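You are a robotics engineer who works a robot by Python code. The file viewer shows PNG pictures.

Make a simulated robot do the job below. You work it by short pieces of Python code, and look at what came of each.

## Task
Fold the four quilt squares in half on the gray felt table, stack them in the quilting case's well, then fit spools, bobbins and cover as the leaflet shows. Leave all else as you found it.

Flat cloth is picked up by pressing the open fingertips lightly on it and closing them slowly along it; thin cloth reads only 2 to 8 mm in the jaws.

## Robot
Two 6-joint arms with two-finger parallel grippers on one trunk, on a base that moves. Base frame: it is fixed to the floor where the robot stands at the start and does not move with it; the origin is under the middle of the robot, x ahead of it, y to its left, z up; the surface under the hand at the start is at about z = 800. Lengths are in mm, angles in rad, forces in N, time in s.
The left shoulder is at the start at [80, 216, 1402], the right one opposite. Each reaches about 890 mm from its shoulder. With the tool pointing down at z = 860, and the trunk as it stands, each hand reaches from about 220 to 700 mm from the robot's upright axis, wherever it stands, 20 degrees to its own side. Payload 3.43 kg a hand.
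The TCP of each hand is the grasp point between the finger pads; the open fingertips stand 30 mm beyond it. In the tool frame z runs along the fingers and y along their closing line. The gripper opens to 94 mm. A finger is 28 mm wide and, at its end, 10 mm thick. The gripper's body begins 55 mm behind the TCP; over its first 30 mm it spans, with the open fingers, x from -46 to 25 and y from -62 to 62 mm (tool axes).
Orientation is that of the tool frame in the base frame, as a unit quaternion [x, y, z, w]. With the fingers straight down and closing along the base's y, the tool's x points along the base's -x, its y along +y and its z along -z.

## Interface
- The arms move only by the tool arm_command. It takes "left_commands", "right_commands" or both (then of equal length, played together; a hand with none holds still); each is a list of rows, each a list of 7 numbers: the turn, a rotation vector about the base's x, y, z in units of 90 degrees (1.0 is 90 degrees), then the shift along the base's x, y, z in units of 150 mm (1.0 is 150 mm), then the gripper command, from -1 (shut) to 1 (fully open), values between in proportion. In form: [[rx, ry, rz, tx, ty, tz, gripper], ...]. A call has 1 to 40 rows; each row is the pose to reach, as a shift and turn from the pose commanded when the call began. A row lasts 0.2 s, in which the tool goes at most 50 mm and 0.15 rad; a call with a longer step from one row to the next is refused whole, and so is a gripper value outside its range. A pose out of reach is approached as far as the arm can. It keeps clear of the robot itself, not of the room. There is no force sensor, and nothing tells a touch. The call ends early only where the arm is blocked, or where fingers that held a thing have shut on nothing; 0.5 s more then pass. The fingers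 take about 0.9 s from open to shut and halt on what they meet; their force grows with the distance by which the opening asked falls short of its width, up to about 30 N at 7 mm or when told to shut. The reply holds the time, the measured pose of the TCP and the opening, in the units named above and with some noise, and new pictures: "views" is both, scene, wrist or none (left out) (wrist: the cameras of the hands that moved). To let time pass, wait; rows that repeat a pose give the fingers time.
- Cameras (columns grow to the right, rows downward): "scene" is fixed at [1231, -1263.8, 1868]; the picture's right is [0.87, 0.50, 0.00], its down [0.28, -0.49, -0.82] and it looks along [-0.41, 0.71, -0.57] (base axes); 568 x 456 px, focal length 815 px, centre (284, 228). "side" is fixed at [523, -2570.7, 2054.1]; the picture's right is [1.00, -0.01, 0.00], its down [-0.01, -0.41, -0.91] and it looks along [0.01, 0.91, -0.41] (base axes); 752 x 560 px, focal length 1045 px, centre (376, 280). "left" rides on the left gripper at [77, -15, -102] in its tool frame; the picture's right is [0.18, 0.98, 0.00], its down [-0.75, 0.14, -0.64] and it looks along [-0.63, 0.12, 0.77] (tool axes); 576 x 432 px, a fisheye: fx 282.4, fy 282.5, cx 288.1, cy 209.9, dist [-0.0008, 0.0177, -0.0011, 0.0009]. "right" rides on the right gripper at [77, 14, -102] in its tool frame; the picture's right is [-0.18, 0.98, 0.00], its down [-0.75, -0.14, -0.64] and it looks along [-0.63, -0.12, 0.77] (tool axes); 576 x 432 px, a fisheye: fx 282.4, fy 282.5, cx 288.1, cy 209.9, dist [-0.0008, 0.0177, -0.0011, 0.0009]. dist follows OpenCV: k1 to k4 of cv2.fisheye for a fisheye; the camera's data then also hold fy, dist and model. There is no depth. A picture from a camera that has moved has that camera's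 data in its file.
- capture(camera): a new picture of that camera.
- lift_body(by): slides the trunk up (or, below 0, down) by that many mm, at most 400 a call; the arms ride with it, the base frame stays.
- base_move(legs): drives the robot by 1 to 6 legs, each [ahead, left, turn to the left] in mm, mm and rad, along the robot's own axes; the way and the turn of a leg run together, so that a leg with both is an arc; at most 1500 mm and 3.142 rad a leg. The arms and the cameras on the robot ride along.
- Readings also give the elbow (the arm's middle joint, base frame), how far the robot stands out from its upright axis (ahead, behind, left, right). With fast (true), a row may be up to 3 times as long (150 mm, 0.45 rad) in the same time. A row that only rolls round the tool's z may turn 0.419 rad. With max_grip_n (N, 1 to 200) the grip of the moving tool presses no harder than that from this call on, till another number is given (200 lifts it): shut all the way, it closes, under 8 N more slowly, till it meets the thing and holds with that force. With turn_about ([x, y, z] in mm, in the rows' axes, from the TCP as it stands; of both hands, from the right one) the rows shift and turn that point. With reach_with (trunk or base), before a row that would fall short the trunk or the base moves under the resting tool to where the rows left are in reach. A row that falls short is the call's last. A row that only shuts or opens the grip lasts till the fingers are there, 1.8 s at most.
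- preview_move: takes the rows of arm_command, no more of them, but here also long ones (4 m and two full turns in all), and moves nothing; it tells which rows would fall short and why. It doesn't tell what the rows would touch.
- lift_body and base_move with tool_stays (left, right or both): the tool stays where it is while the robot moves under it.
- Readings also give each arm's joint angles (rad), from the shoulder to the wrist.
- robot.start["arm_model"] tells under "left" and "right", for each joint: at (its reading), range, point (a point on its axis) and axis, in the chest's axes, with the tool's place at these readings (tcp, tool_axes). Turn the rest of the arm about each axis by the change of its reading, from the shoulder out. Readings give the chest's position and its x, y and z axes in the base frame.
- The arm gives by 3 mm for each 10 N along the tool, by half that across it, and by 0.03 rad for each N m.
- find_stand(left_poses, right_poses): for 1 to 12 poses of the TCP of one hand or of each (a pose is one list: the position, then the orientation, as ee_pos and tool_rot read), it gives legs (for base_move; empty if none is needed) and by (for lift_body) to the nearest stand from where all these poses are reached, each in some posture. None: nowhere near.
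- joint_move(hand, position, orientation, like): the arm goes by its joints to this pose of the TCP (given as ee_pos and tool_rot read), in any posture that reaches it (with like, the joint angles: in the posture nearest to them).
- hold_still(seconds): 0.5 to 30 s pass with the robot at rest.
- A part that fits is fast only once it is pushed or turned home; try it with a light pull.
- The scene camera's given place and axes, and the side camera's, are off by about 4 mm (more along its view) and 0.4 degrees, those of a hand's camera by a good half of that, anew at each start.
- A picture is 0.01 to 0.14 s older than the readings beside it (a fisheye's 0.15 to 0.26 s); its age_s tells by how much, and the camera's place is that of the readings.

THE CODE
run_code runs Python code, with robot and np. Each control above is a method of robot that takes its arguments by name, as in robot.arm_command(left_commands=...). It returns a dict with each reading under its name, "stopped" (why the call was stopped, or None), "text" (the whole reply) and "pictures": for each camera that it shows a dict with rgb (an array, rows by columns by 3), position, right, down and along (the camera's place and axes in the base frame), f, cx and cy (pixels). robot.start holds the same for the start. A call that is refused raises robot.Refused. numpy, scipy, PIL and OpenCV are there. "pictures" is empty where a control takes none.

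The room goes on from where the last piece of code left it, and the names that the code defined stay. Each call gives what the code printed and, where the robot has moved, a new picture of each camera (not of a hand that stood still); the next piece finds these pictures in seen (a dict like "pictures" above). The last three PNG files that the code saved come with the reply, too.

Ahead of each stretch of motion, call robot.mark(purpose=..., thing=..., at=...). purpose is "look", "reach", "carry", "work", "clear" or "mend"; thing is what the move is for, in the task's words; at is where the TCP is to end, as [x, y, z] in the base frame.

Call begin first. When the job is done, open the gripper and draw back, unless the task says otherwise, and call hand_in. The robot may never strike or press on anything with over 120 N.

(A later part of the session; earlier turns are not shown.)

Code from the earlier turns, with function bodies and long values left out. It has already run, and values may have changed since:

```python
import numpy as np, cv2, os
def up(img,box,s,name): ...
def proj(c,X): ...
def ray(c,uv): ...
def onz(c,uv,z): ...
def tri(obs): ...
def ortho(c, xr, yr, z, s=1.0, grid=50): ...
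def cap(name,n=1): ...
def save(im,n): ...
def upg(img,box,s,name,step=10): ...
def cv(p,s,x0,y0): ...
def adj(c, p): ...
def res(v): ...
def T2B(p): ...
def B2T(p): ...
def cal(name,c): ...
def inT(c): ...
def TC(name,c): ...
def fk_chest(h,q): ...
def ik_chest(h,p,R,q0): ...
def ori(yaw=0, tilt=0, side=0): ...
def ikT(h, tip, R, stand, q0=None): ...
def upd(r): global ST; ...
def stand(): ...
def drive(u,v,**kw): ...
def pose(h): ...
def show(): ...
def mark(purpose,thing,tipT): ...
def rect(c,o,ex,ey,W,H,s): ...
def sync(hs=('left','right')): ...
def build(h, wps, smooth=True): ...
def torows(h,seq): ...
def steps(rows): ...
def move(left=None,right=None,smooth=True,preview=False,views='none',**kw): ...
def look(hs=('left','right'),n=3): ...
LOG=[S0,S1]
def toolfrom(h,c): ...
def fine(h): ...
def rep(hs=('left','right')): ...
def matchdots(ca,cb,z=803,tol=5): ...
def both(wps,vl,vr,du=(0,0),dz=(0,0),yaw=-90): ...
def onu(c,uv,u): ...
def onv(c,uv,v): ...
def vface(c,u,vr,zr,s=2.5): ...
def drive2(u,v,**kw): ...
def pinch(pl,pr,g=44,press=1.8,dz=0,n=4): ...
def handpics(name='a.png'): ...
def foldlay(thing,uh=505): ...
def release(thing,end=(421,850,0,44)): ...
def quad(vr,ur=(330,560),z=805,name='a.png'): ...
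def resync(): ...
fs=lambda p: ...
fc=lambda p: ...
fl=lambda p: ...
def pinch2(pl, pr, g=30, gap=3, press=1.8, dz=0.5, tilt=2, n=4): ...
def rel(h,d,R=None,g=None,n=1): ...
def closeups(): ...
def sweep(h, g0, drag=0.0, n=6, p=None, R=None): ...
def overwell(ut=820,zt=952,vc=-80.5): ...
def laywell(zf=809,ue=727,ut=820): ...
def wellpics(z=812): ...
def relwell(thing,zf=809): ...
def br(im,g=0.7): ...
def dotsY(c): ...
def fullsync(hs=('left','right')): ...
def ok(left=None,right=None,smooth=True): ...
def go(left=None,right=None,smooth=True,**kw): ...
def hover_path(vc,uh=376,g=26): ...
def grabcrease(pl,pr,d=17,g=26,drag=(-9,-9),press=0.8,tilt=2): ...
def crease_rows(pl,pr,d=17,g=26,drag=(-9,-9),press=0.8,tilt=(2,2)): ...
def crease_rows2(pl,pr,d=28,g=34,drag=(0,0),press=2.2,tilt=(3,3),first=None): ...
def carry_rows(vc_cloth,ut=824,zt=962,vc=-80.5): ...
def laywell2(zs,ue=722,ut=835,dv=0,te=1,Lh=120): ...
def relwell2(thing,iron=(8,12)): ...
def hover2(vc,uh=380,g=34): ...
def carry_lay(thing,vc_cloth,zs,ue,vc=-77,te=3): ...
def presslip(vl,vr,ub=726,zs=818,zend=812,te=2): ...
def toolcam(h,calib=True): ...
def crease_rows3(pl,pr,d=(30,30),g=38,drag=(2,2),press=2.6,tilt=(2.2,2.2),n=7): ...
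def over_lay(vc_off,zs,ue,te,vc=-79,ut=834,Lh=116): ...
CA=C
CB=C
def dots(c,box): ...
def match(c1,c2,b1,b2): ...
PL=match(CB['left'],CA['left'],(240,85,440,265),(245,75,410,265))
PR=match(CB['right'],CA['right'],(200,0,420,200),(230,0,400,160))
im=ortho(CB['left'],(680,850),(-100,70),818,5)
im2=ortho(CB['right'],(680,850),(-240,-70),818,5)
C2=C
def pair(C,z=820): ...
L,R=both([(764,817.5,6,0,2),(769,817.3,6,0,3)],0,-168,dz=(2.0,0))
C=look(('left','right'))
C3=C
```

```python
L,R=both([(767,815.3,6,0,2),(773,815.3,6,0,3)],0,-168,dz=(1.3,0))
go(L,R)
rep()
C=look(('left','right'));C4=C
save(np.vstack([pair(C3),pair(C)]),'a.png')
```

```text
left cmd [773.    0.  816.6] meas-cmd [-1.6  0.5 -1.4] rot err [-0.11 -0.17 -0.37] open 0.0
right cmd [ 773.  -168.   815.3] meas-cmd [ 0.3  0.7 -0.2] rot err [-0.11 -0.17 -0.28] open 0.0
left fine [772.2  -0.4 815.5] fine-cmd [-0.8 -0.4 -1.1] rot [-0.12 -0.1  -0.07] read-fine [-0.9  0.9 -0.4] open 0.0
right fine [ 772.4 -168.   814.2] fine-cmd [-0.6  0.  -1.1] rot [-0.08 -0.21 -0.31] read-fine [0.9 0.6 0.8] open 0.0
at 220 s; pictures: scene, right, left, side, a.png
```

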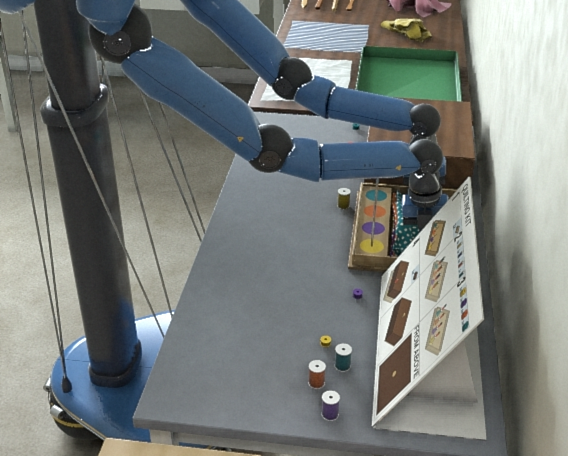

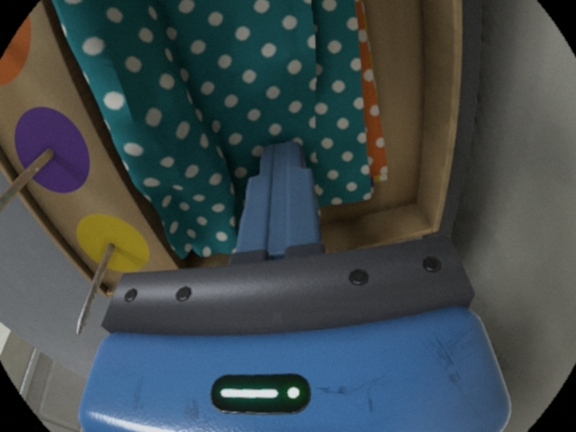

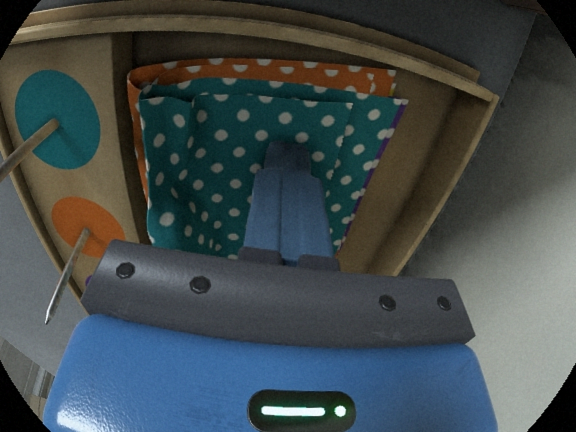

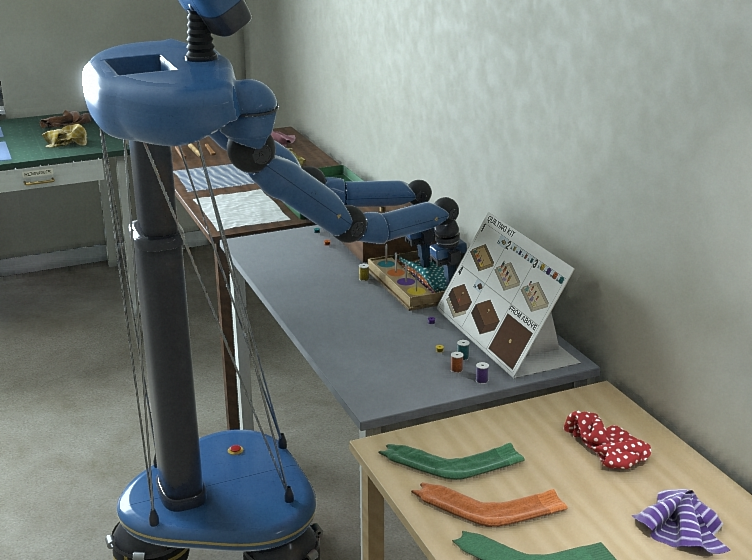

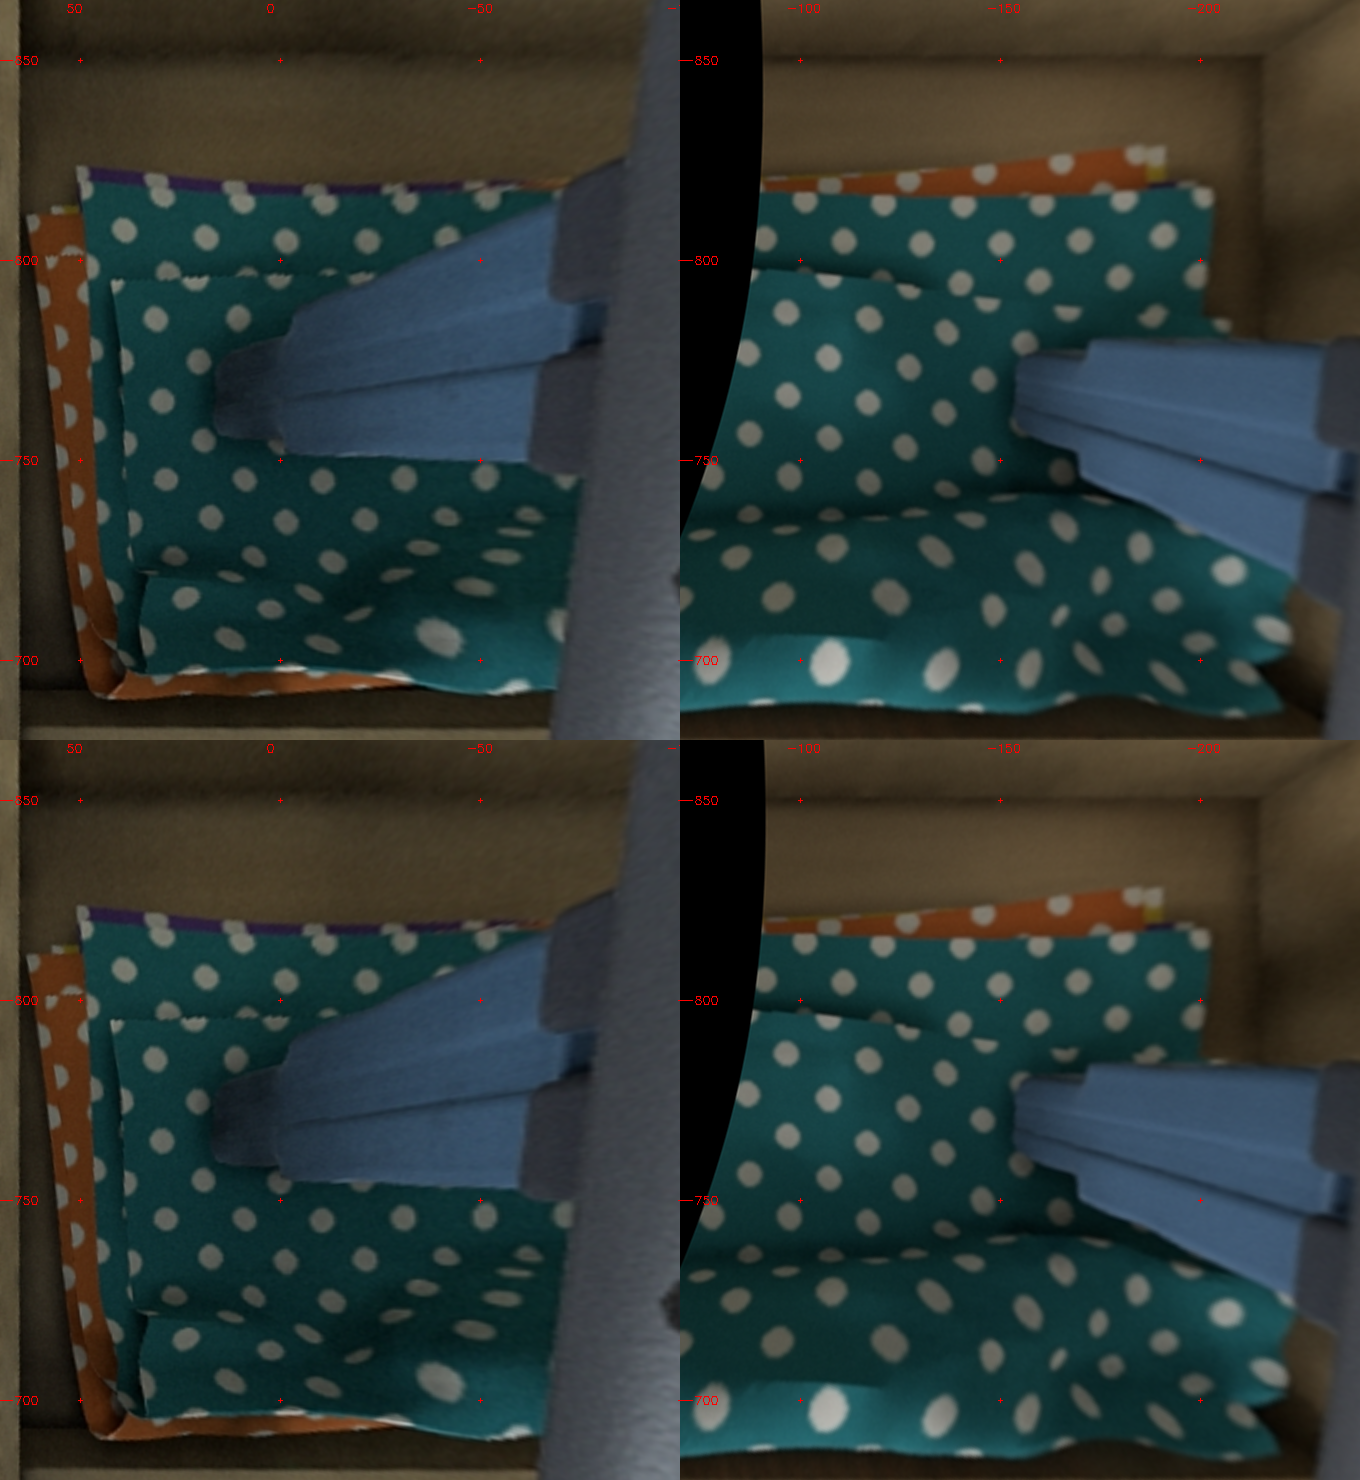

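```python
L,R=both([(760,815.5,6,0,2),(760,813.2,6,0,2),(767,813.2,6,0,3)],0,-168,dz=(1.3,0))
go(L,R)
rep()
C=look(('left','right'));C5=C
save(np.vstack([pair(C4),pair(C)]),'a.png')
```

```text
left cmd [767.    0.  814.5] meas-cmd [-2.3  1.1 -0.6] rot err [-0.11 -0.17 -0.37] open 0.0
right cmd [ 767.  -168.   813.2] meas-cmd [ 0.1  1.7 -0.1] rot err [-0.11 -0.17 -0.28] open 0.0
left fine [765.6   0.5 814.1] fine-cmd [-1.4  0.5 -0.4] rot [-0.14 -0.09 -0.06] read-fine [-0.9  0.7 -0.3] open 0.0
right fine [ 766.4 -167.1  812.3] fine-cmd [-0.6  0.9 -0.9] rot [-0.09 -0.24 -0.3 ] read-fine [0.7 0.7 0.8] open 0.0
at 222 s; pictures: scene, right, left, side, a.png
```

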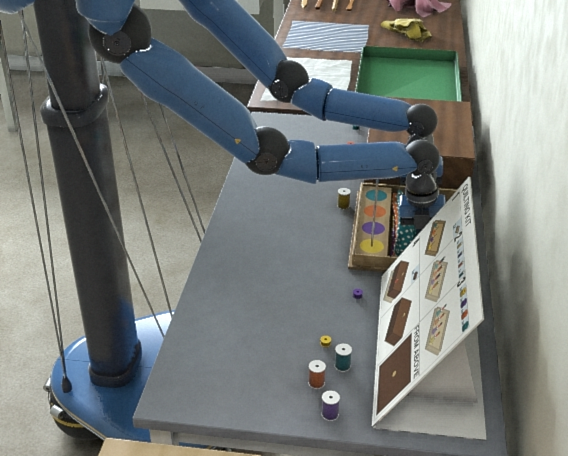

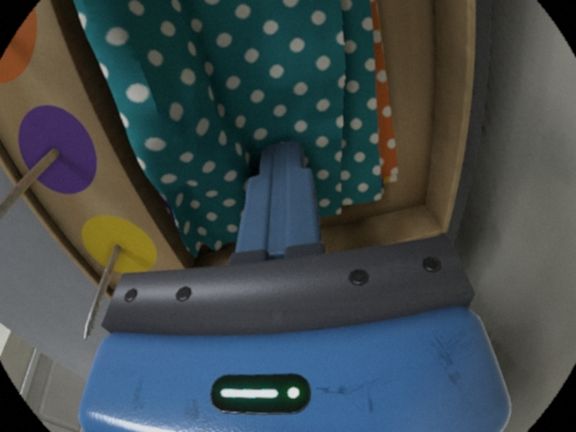

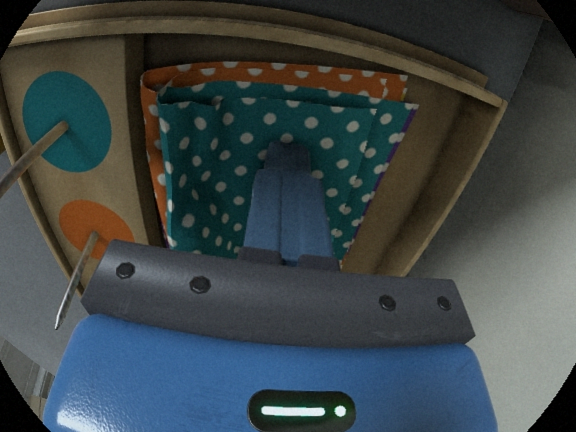

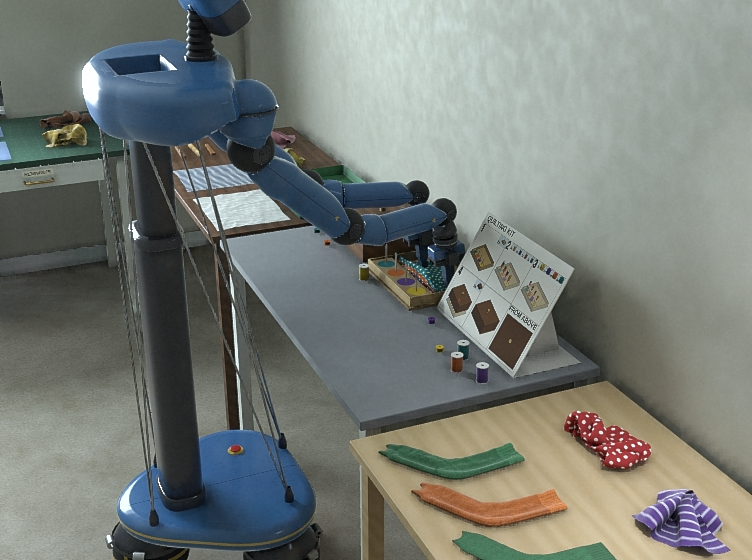

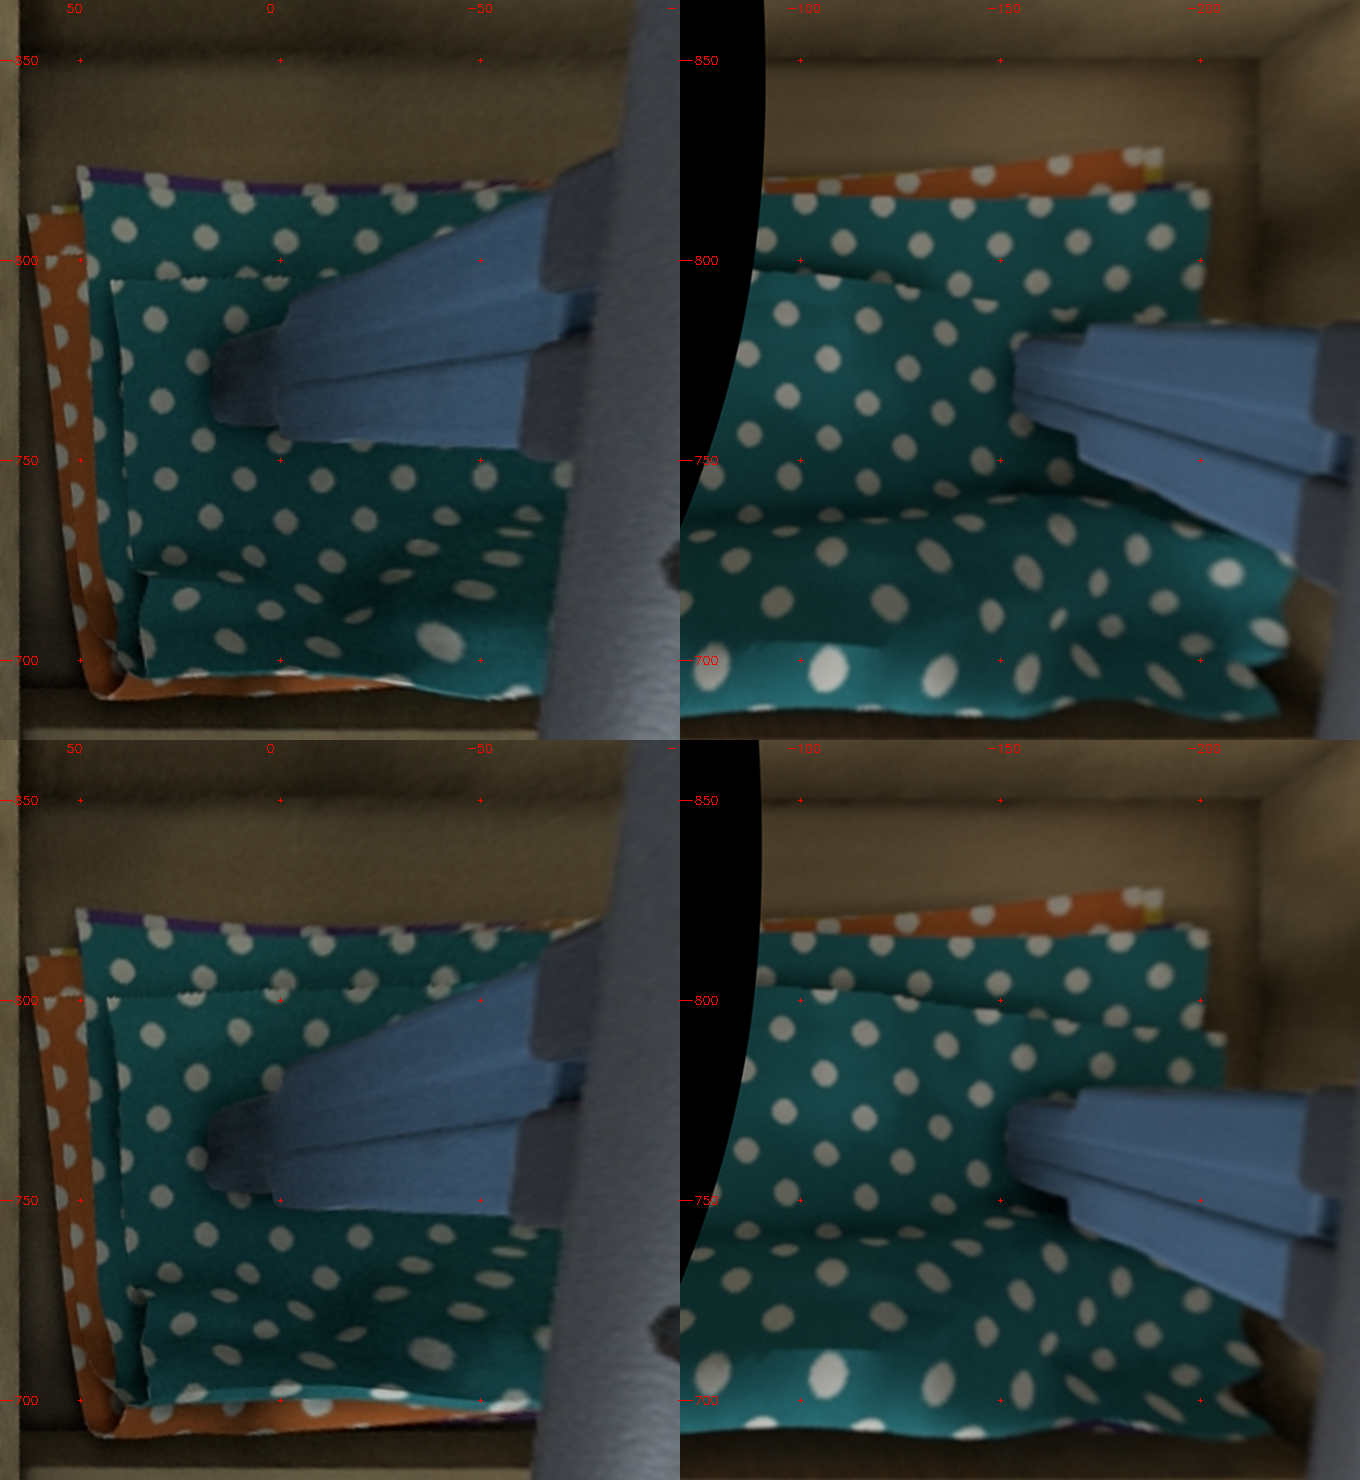

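```python
go([((779,1,814.5),None,0,5)],[((784,-167,813.2),None,0,5)])
rep()
C=look(('left','right'));C6=C
save(np.vstack([pair(C5),pair(C)]),'a.png')
```

```text
left cmd [779.    1.  814.5] meas-cmd [-1.2  1.  -0.7] rot err [-0.11 -0.17 -0.37] open 0.0
right cmd [ 784.  -167.   813.2] meas-cmd [-0.5  1.  -0.3] rot err [-0.11 -0.17 -0.28] open 0.0
left fine [778.5   1.1 814.1] fine-cmd [-0.5  0.1 -0.4] rot [-0.13 -0.08 -0.09] read-fine [-0.7  0.9 -0.4] open 0.0
right fine [ 782.5 -166.8  812.3] fine-cmd [-1.5  0.2 -0.9] rot [-0.09 -0.2  -0.3 ] read-fine [1.  0.7 0.5] open 0.0
at 224 s; pictures: scene, right, left, side, a.png
```

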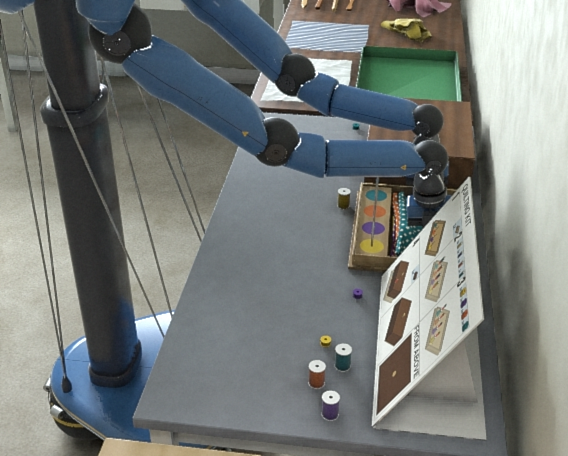

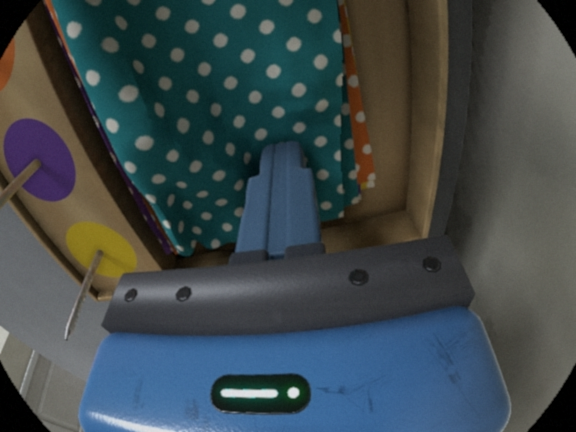

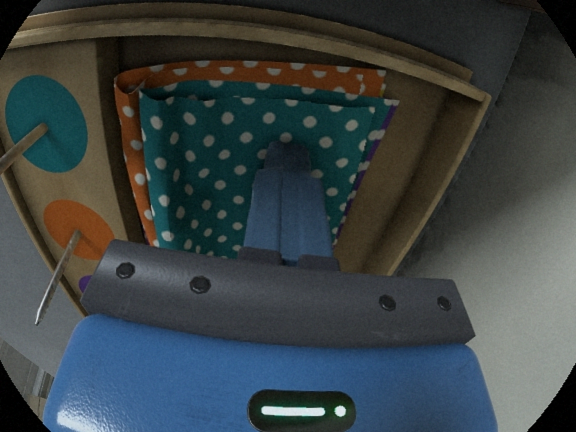

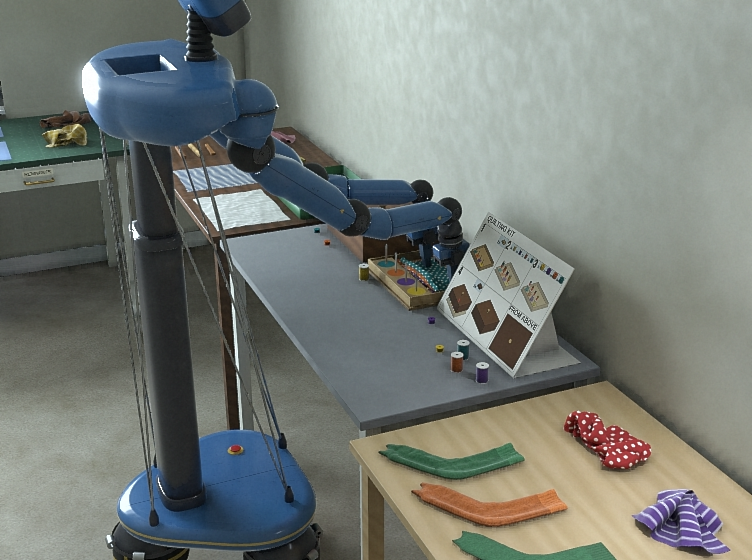

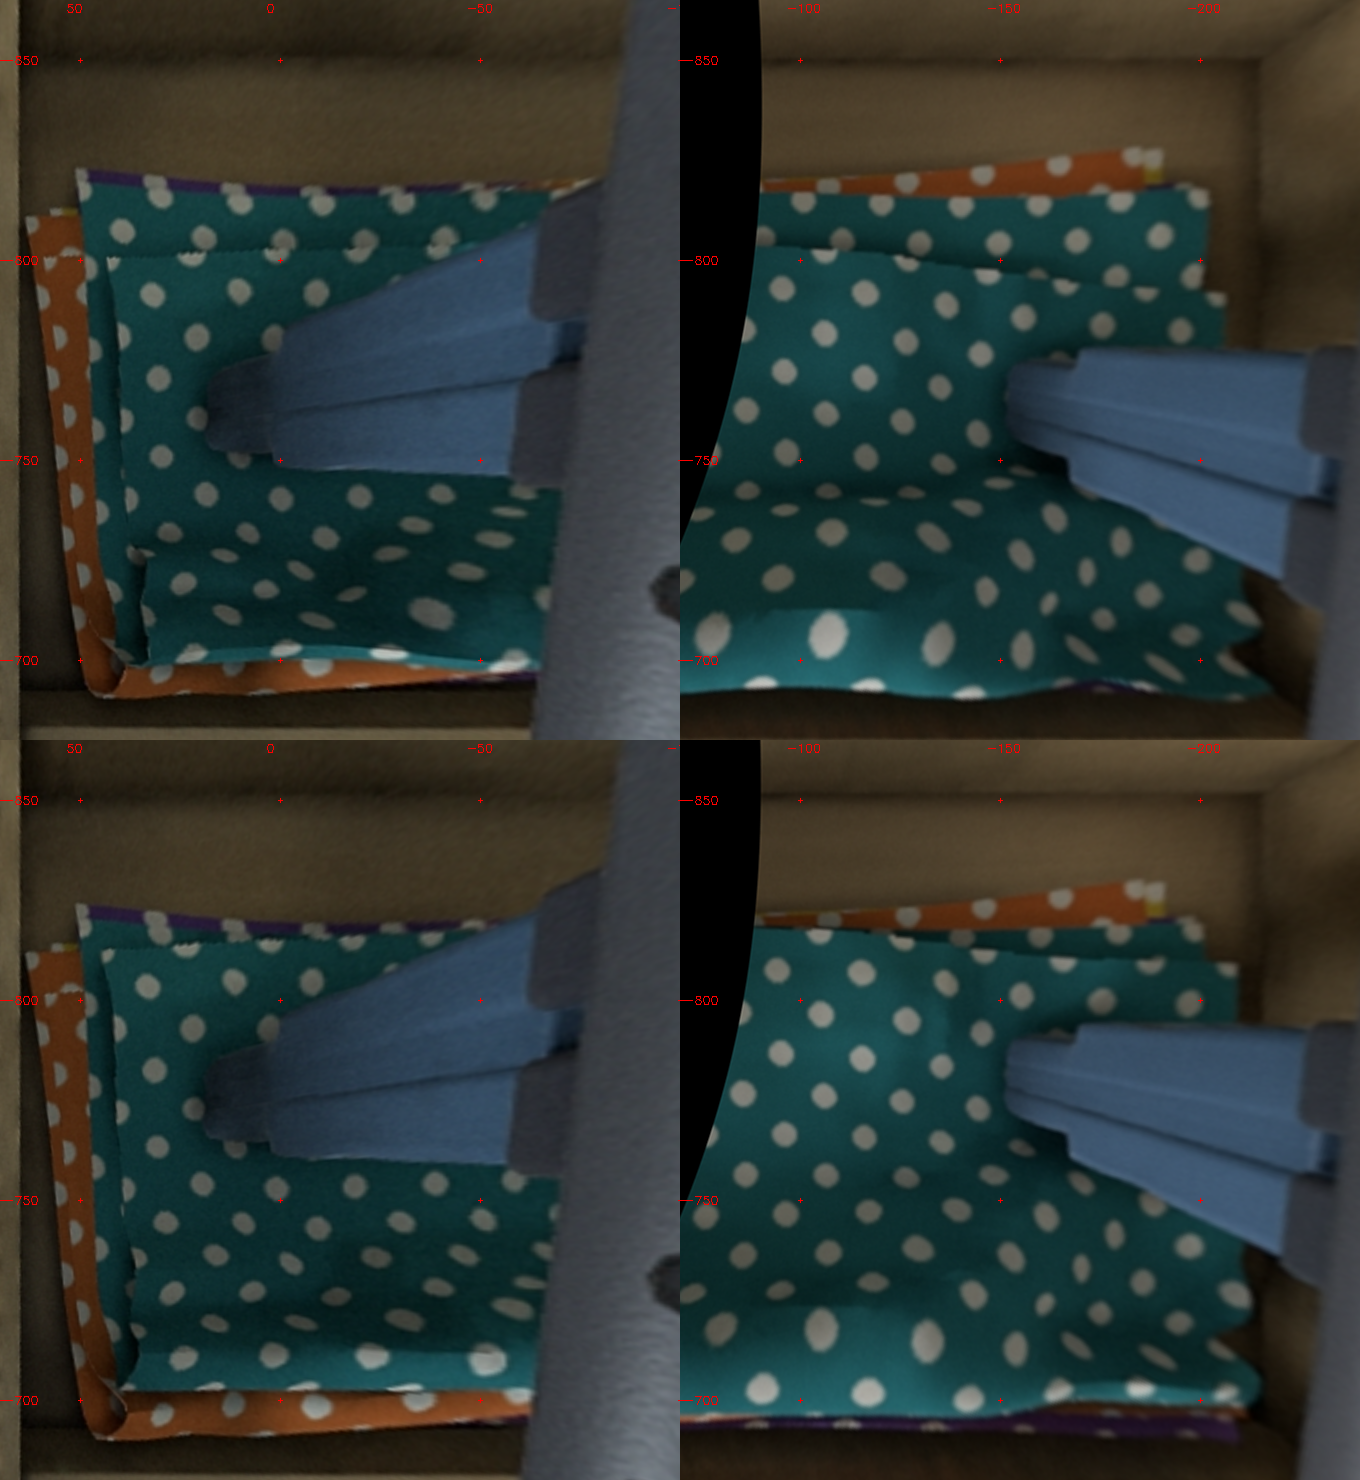

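```python
go([((789,2,814.6),ori(-90,8),0,4),((789,2,811.5),None,0,2),((796,2,811.5),ori(-90,9),0,3)],[((797,-166,813.3),ori(-90,8),0,4),((797,-166,810.0),None,0,2),((804,-166,810.0),ori(-90,9),0,3)])
rep()
C=look(('left','right'));C7=C
save(np.vstack([pair(C6),pair(C)]),'a.png')
```

```text
left cmd [796.    2.  811.5] meas-cmd [-2.8  0.9  1.9] rot err [-0.15  0.03 -0.35] open 0.0
right cmd [ 804. -166.  810.] meas-cmd [-1.3  1.3  2.5] rot err [ 0.42  0.   -0.3 ] open 0.0
left fine [794.    2.1 813.6] fine-cmd [-2.   0.1  2.1] rot [-0.22  0.04 -0.05] read-fine [-0.8  0.8 -0.3] open 0.0
right fine [ 802.1 -165.2  811.8] fine-cmd [-1.9  0.8  1.8] rot [ 0.37  0.01 -0.31] read-fine [0.7 0.6 0.7] open 0.0
at 226 s; pictures: scene, right, left, side, a.png
```

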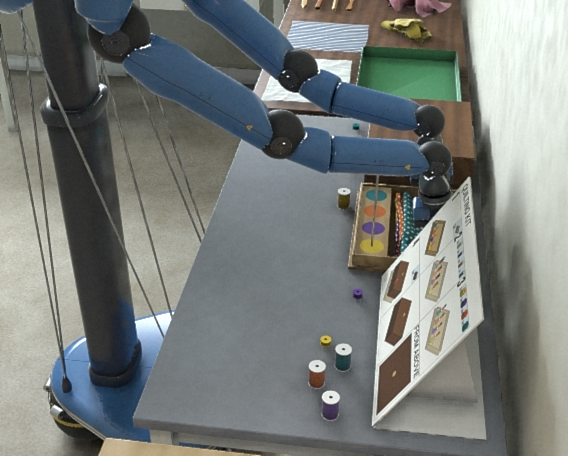

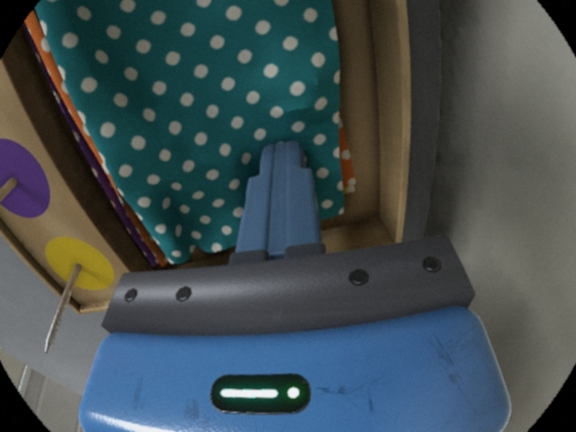

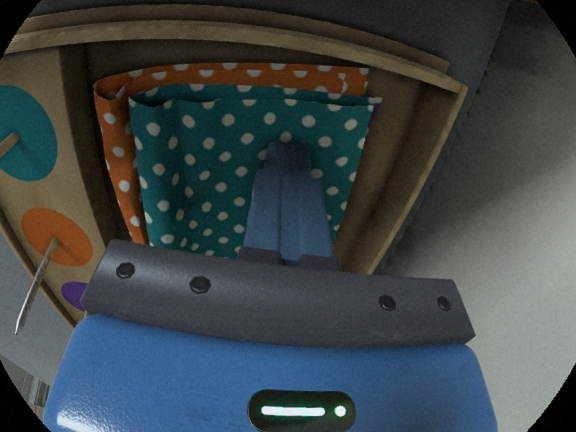

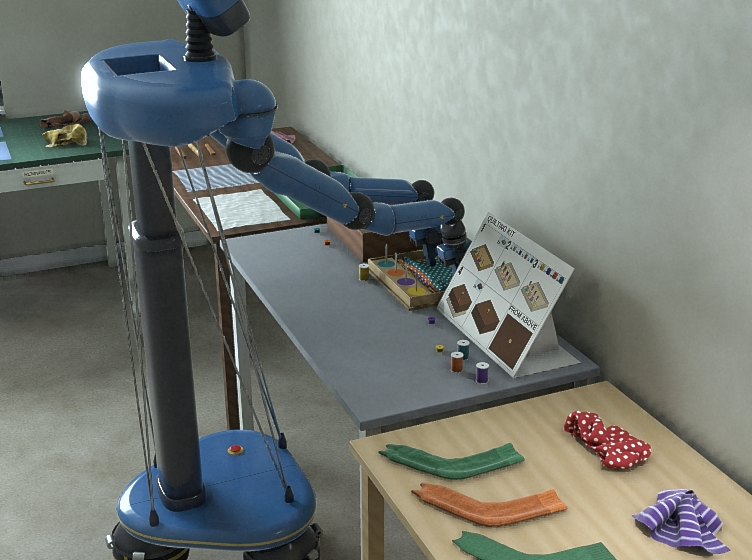

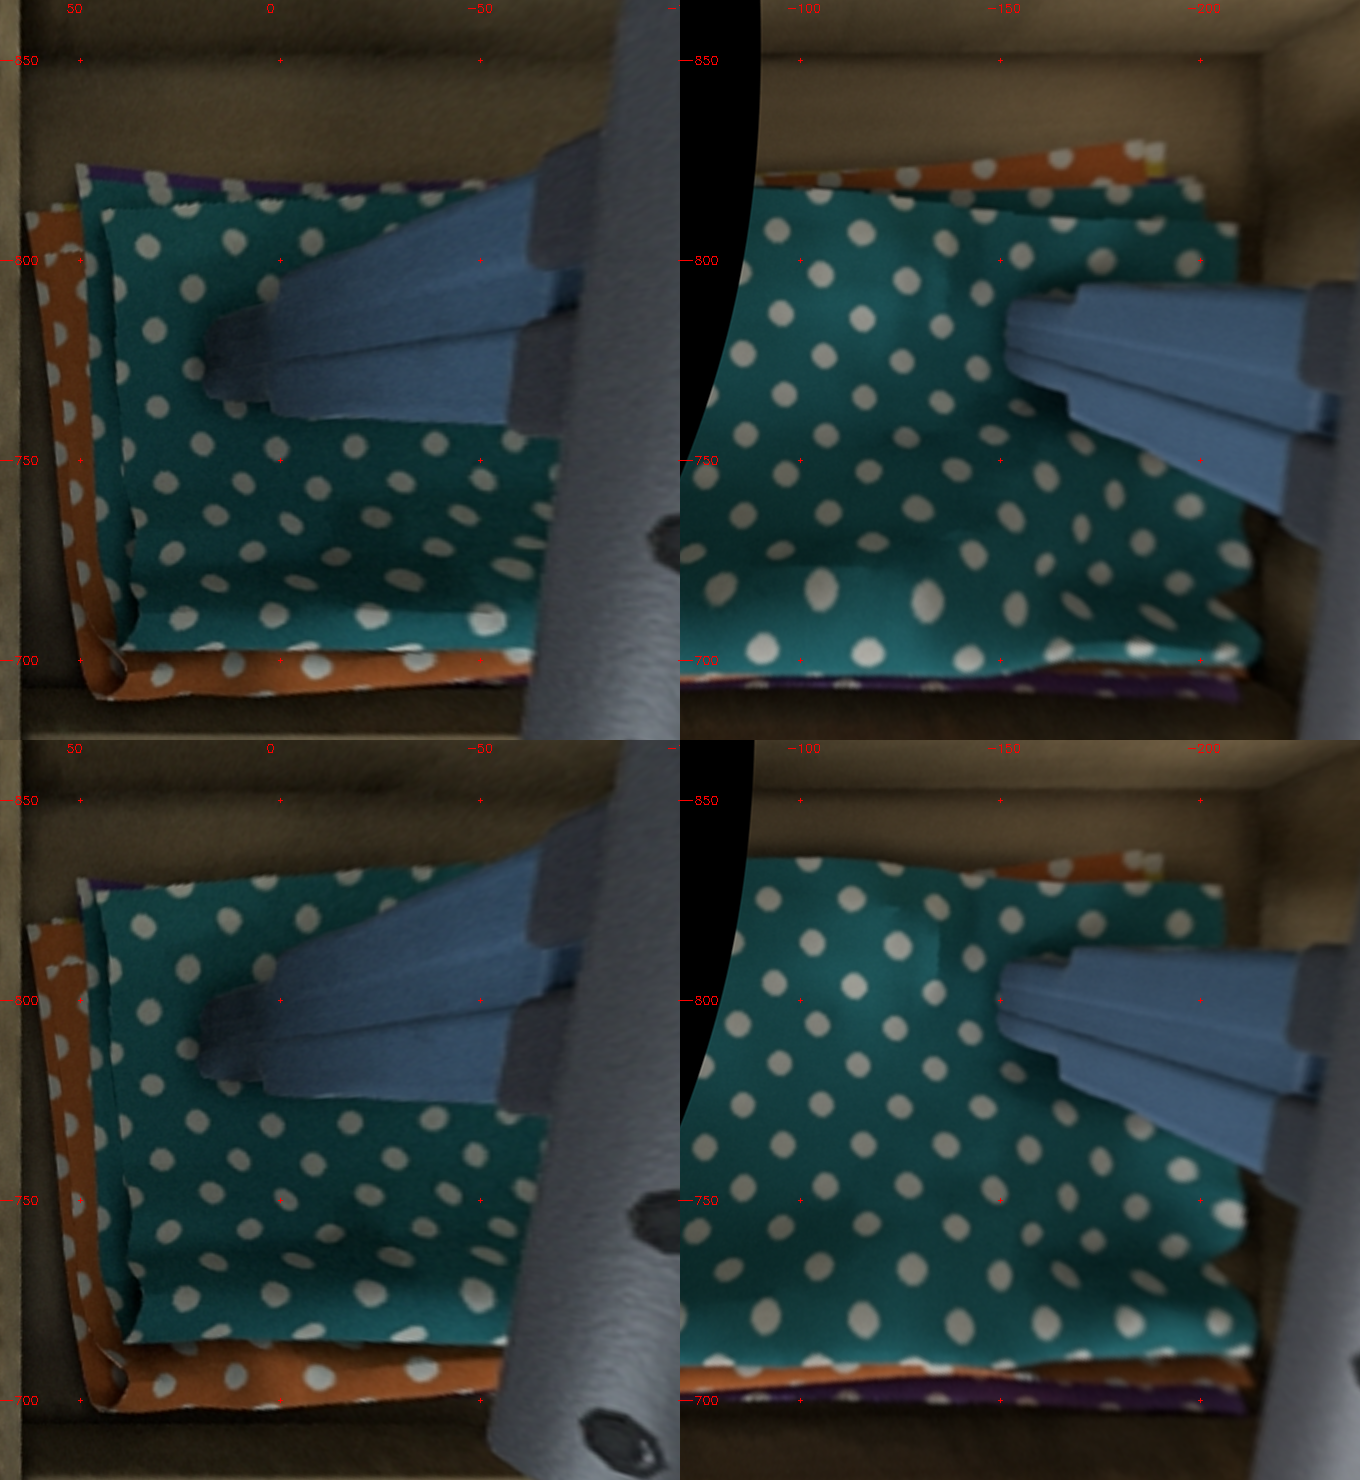

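```python
go([((804,2,811.7),ori(-90,10),0,3),((803,2,822),None,0,2),((780,2,868),ori(-90,7),0,3)],[((811,-166,810.2),ori(-90,10),0,3),((810,-166,821),None,0,2),((780,-166,868),ori(-90,7),0,3)])
rep()
C=look(('left','right','scene','side'));C8=C
a=upg(LOG[-1]['scene']['rgb'],(340,160,470,280),5,None,step=50);b=upg(LOG[-1]['side']['rgb'],(350,210,480,330),5,None,step=50)
save(pair(C),'a.png');save(np.hstack([a,b]),'b.png')
```

```text
left cmd [780.   2. 868.] meas-cmd [-1.8  0.7 -1.7] rot err [-0.23 -0.22 -0.29] open 0.0
right cmd [ 780. -166.  868.] meas-cmd [ 0.1  1.4 -0.4] rot err [ 0.15 -0.38 -0.17] open 0.0
left fine [779.1   1.8 866.5] fine-cmd [-0.9 -0.2 -1.5] rot [-0.24 -0.21 -0.07] read-fine [-0.9  0.8 -0.1] open 0.0
right fine [ 779.2 -165.2  867. ] fine-cmd [-0.8  0.8 -1. ] rot [ 0.13 -0.42 -0.24] read-fine [0.8 0.6 0.7] open 0.0
at 228 s; pictures: scene, right, left, side, a.png, b.png
```

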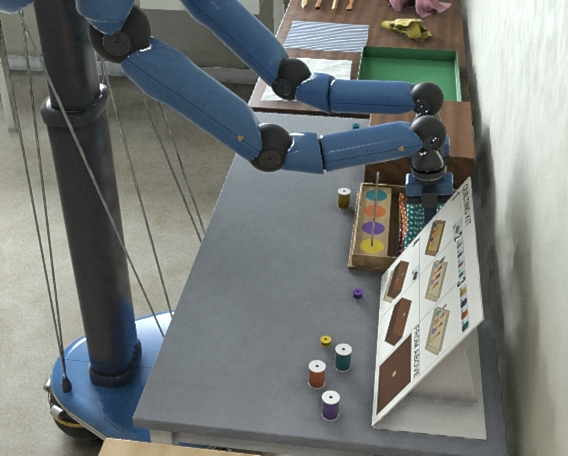

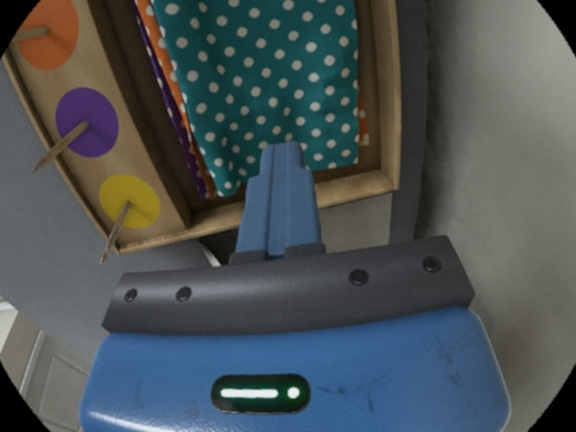

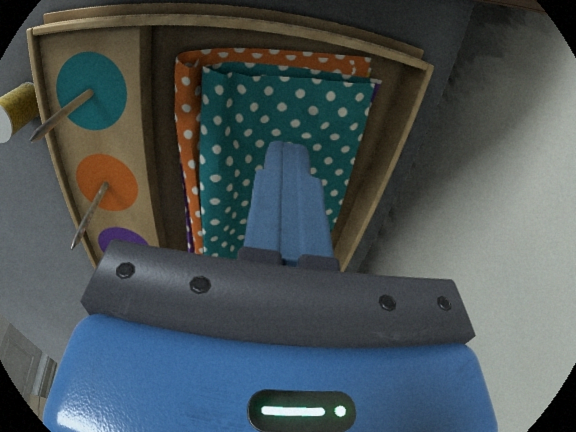

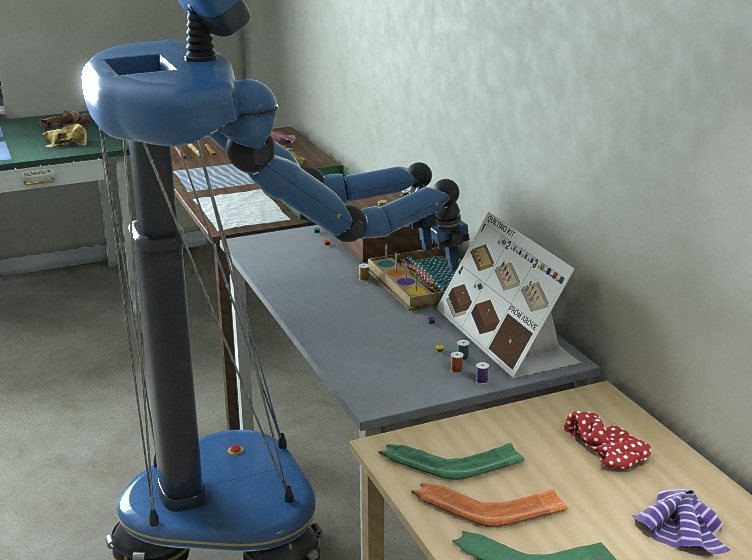

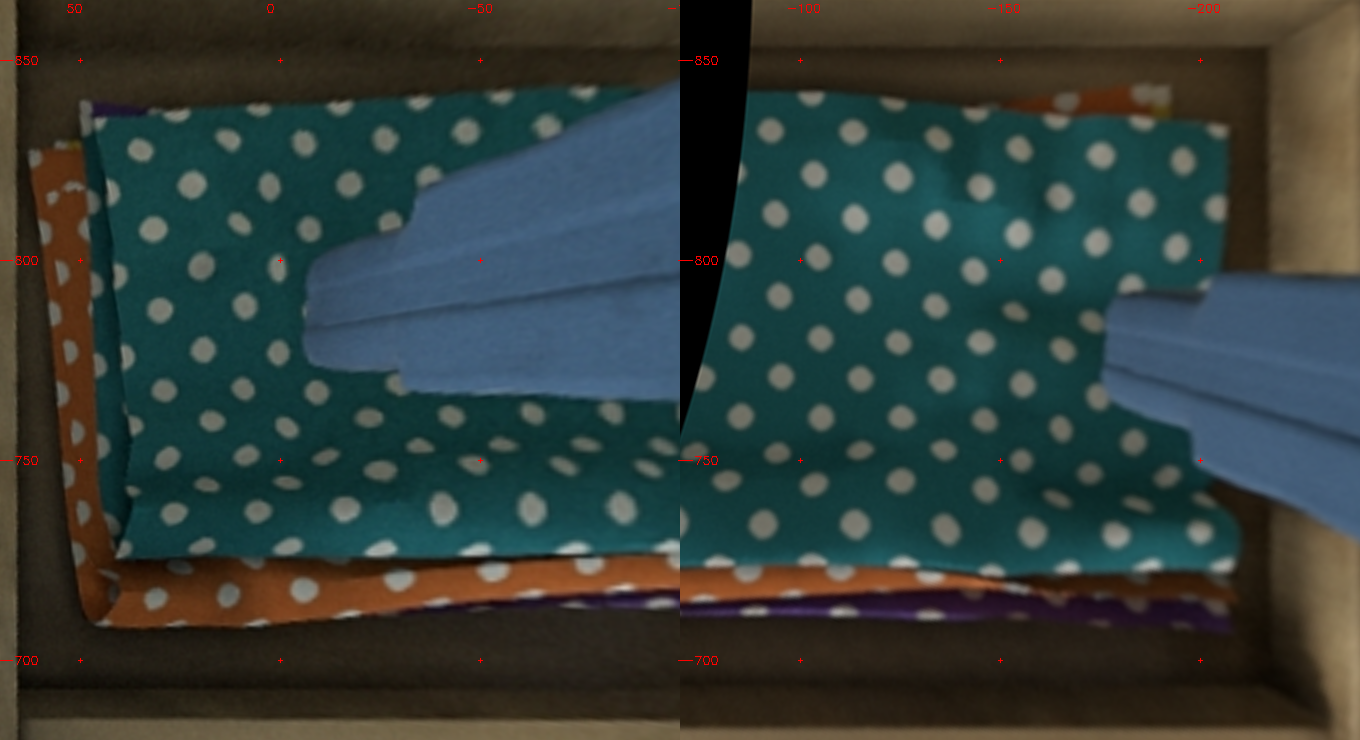

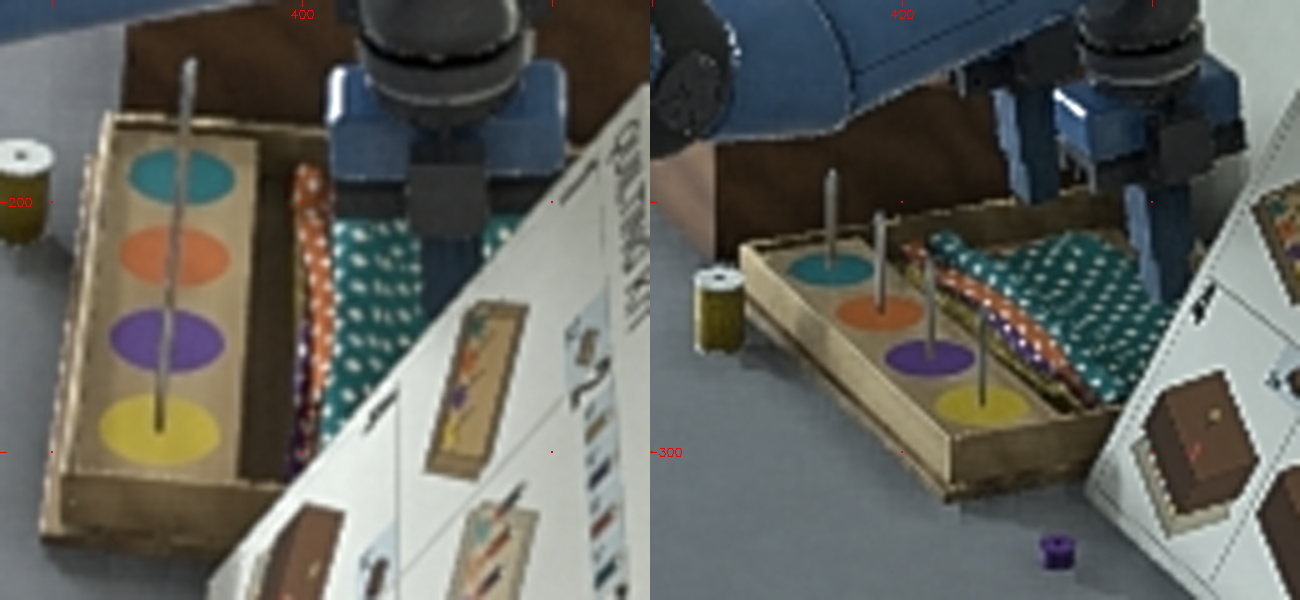

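```python
a=upg(LOG[-1]['side']['rgb'],(385,235,455,300),12,None,step=10);b=upg(LOG[-1]['scene']['rgb'],(380,185,450,250),12,None,step=10)
save(np.hstack([a,b]),'a.png')
a=upg(LOG[-1]['left']['rgb'],(160,30,290,150),6,None,step=20);b=upg(LOG[-1]['right']['rgb'],(150,100,280,220),6,None,step=20)
save(np.hstack([a,b]),'b.png')
```

```text
at 228 s; pictures: a.png, b.png
```

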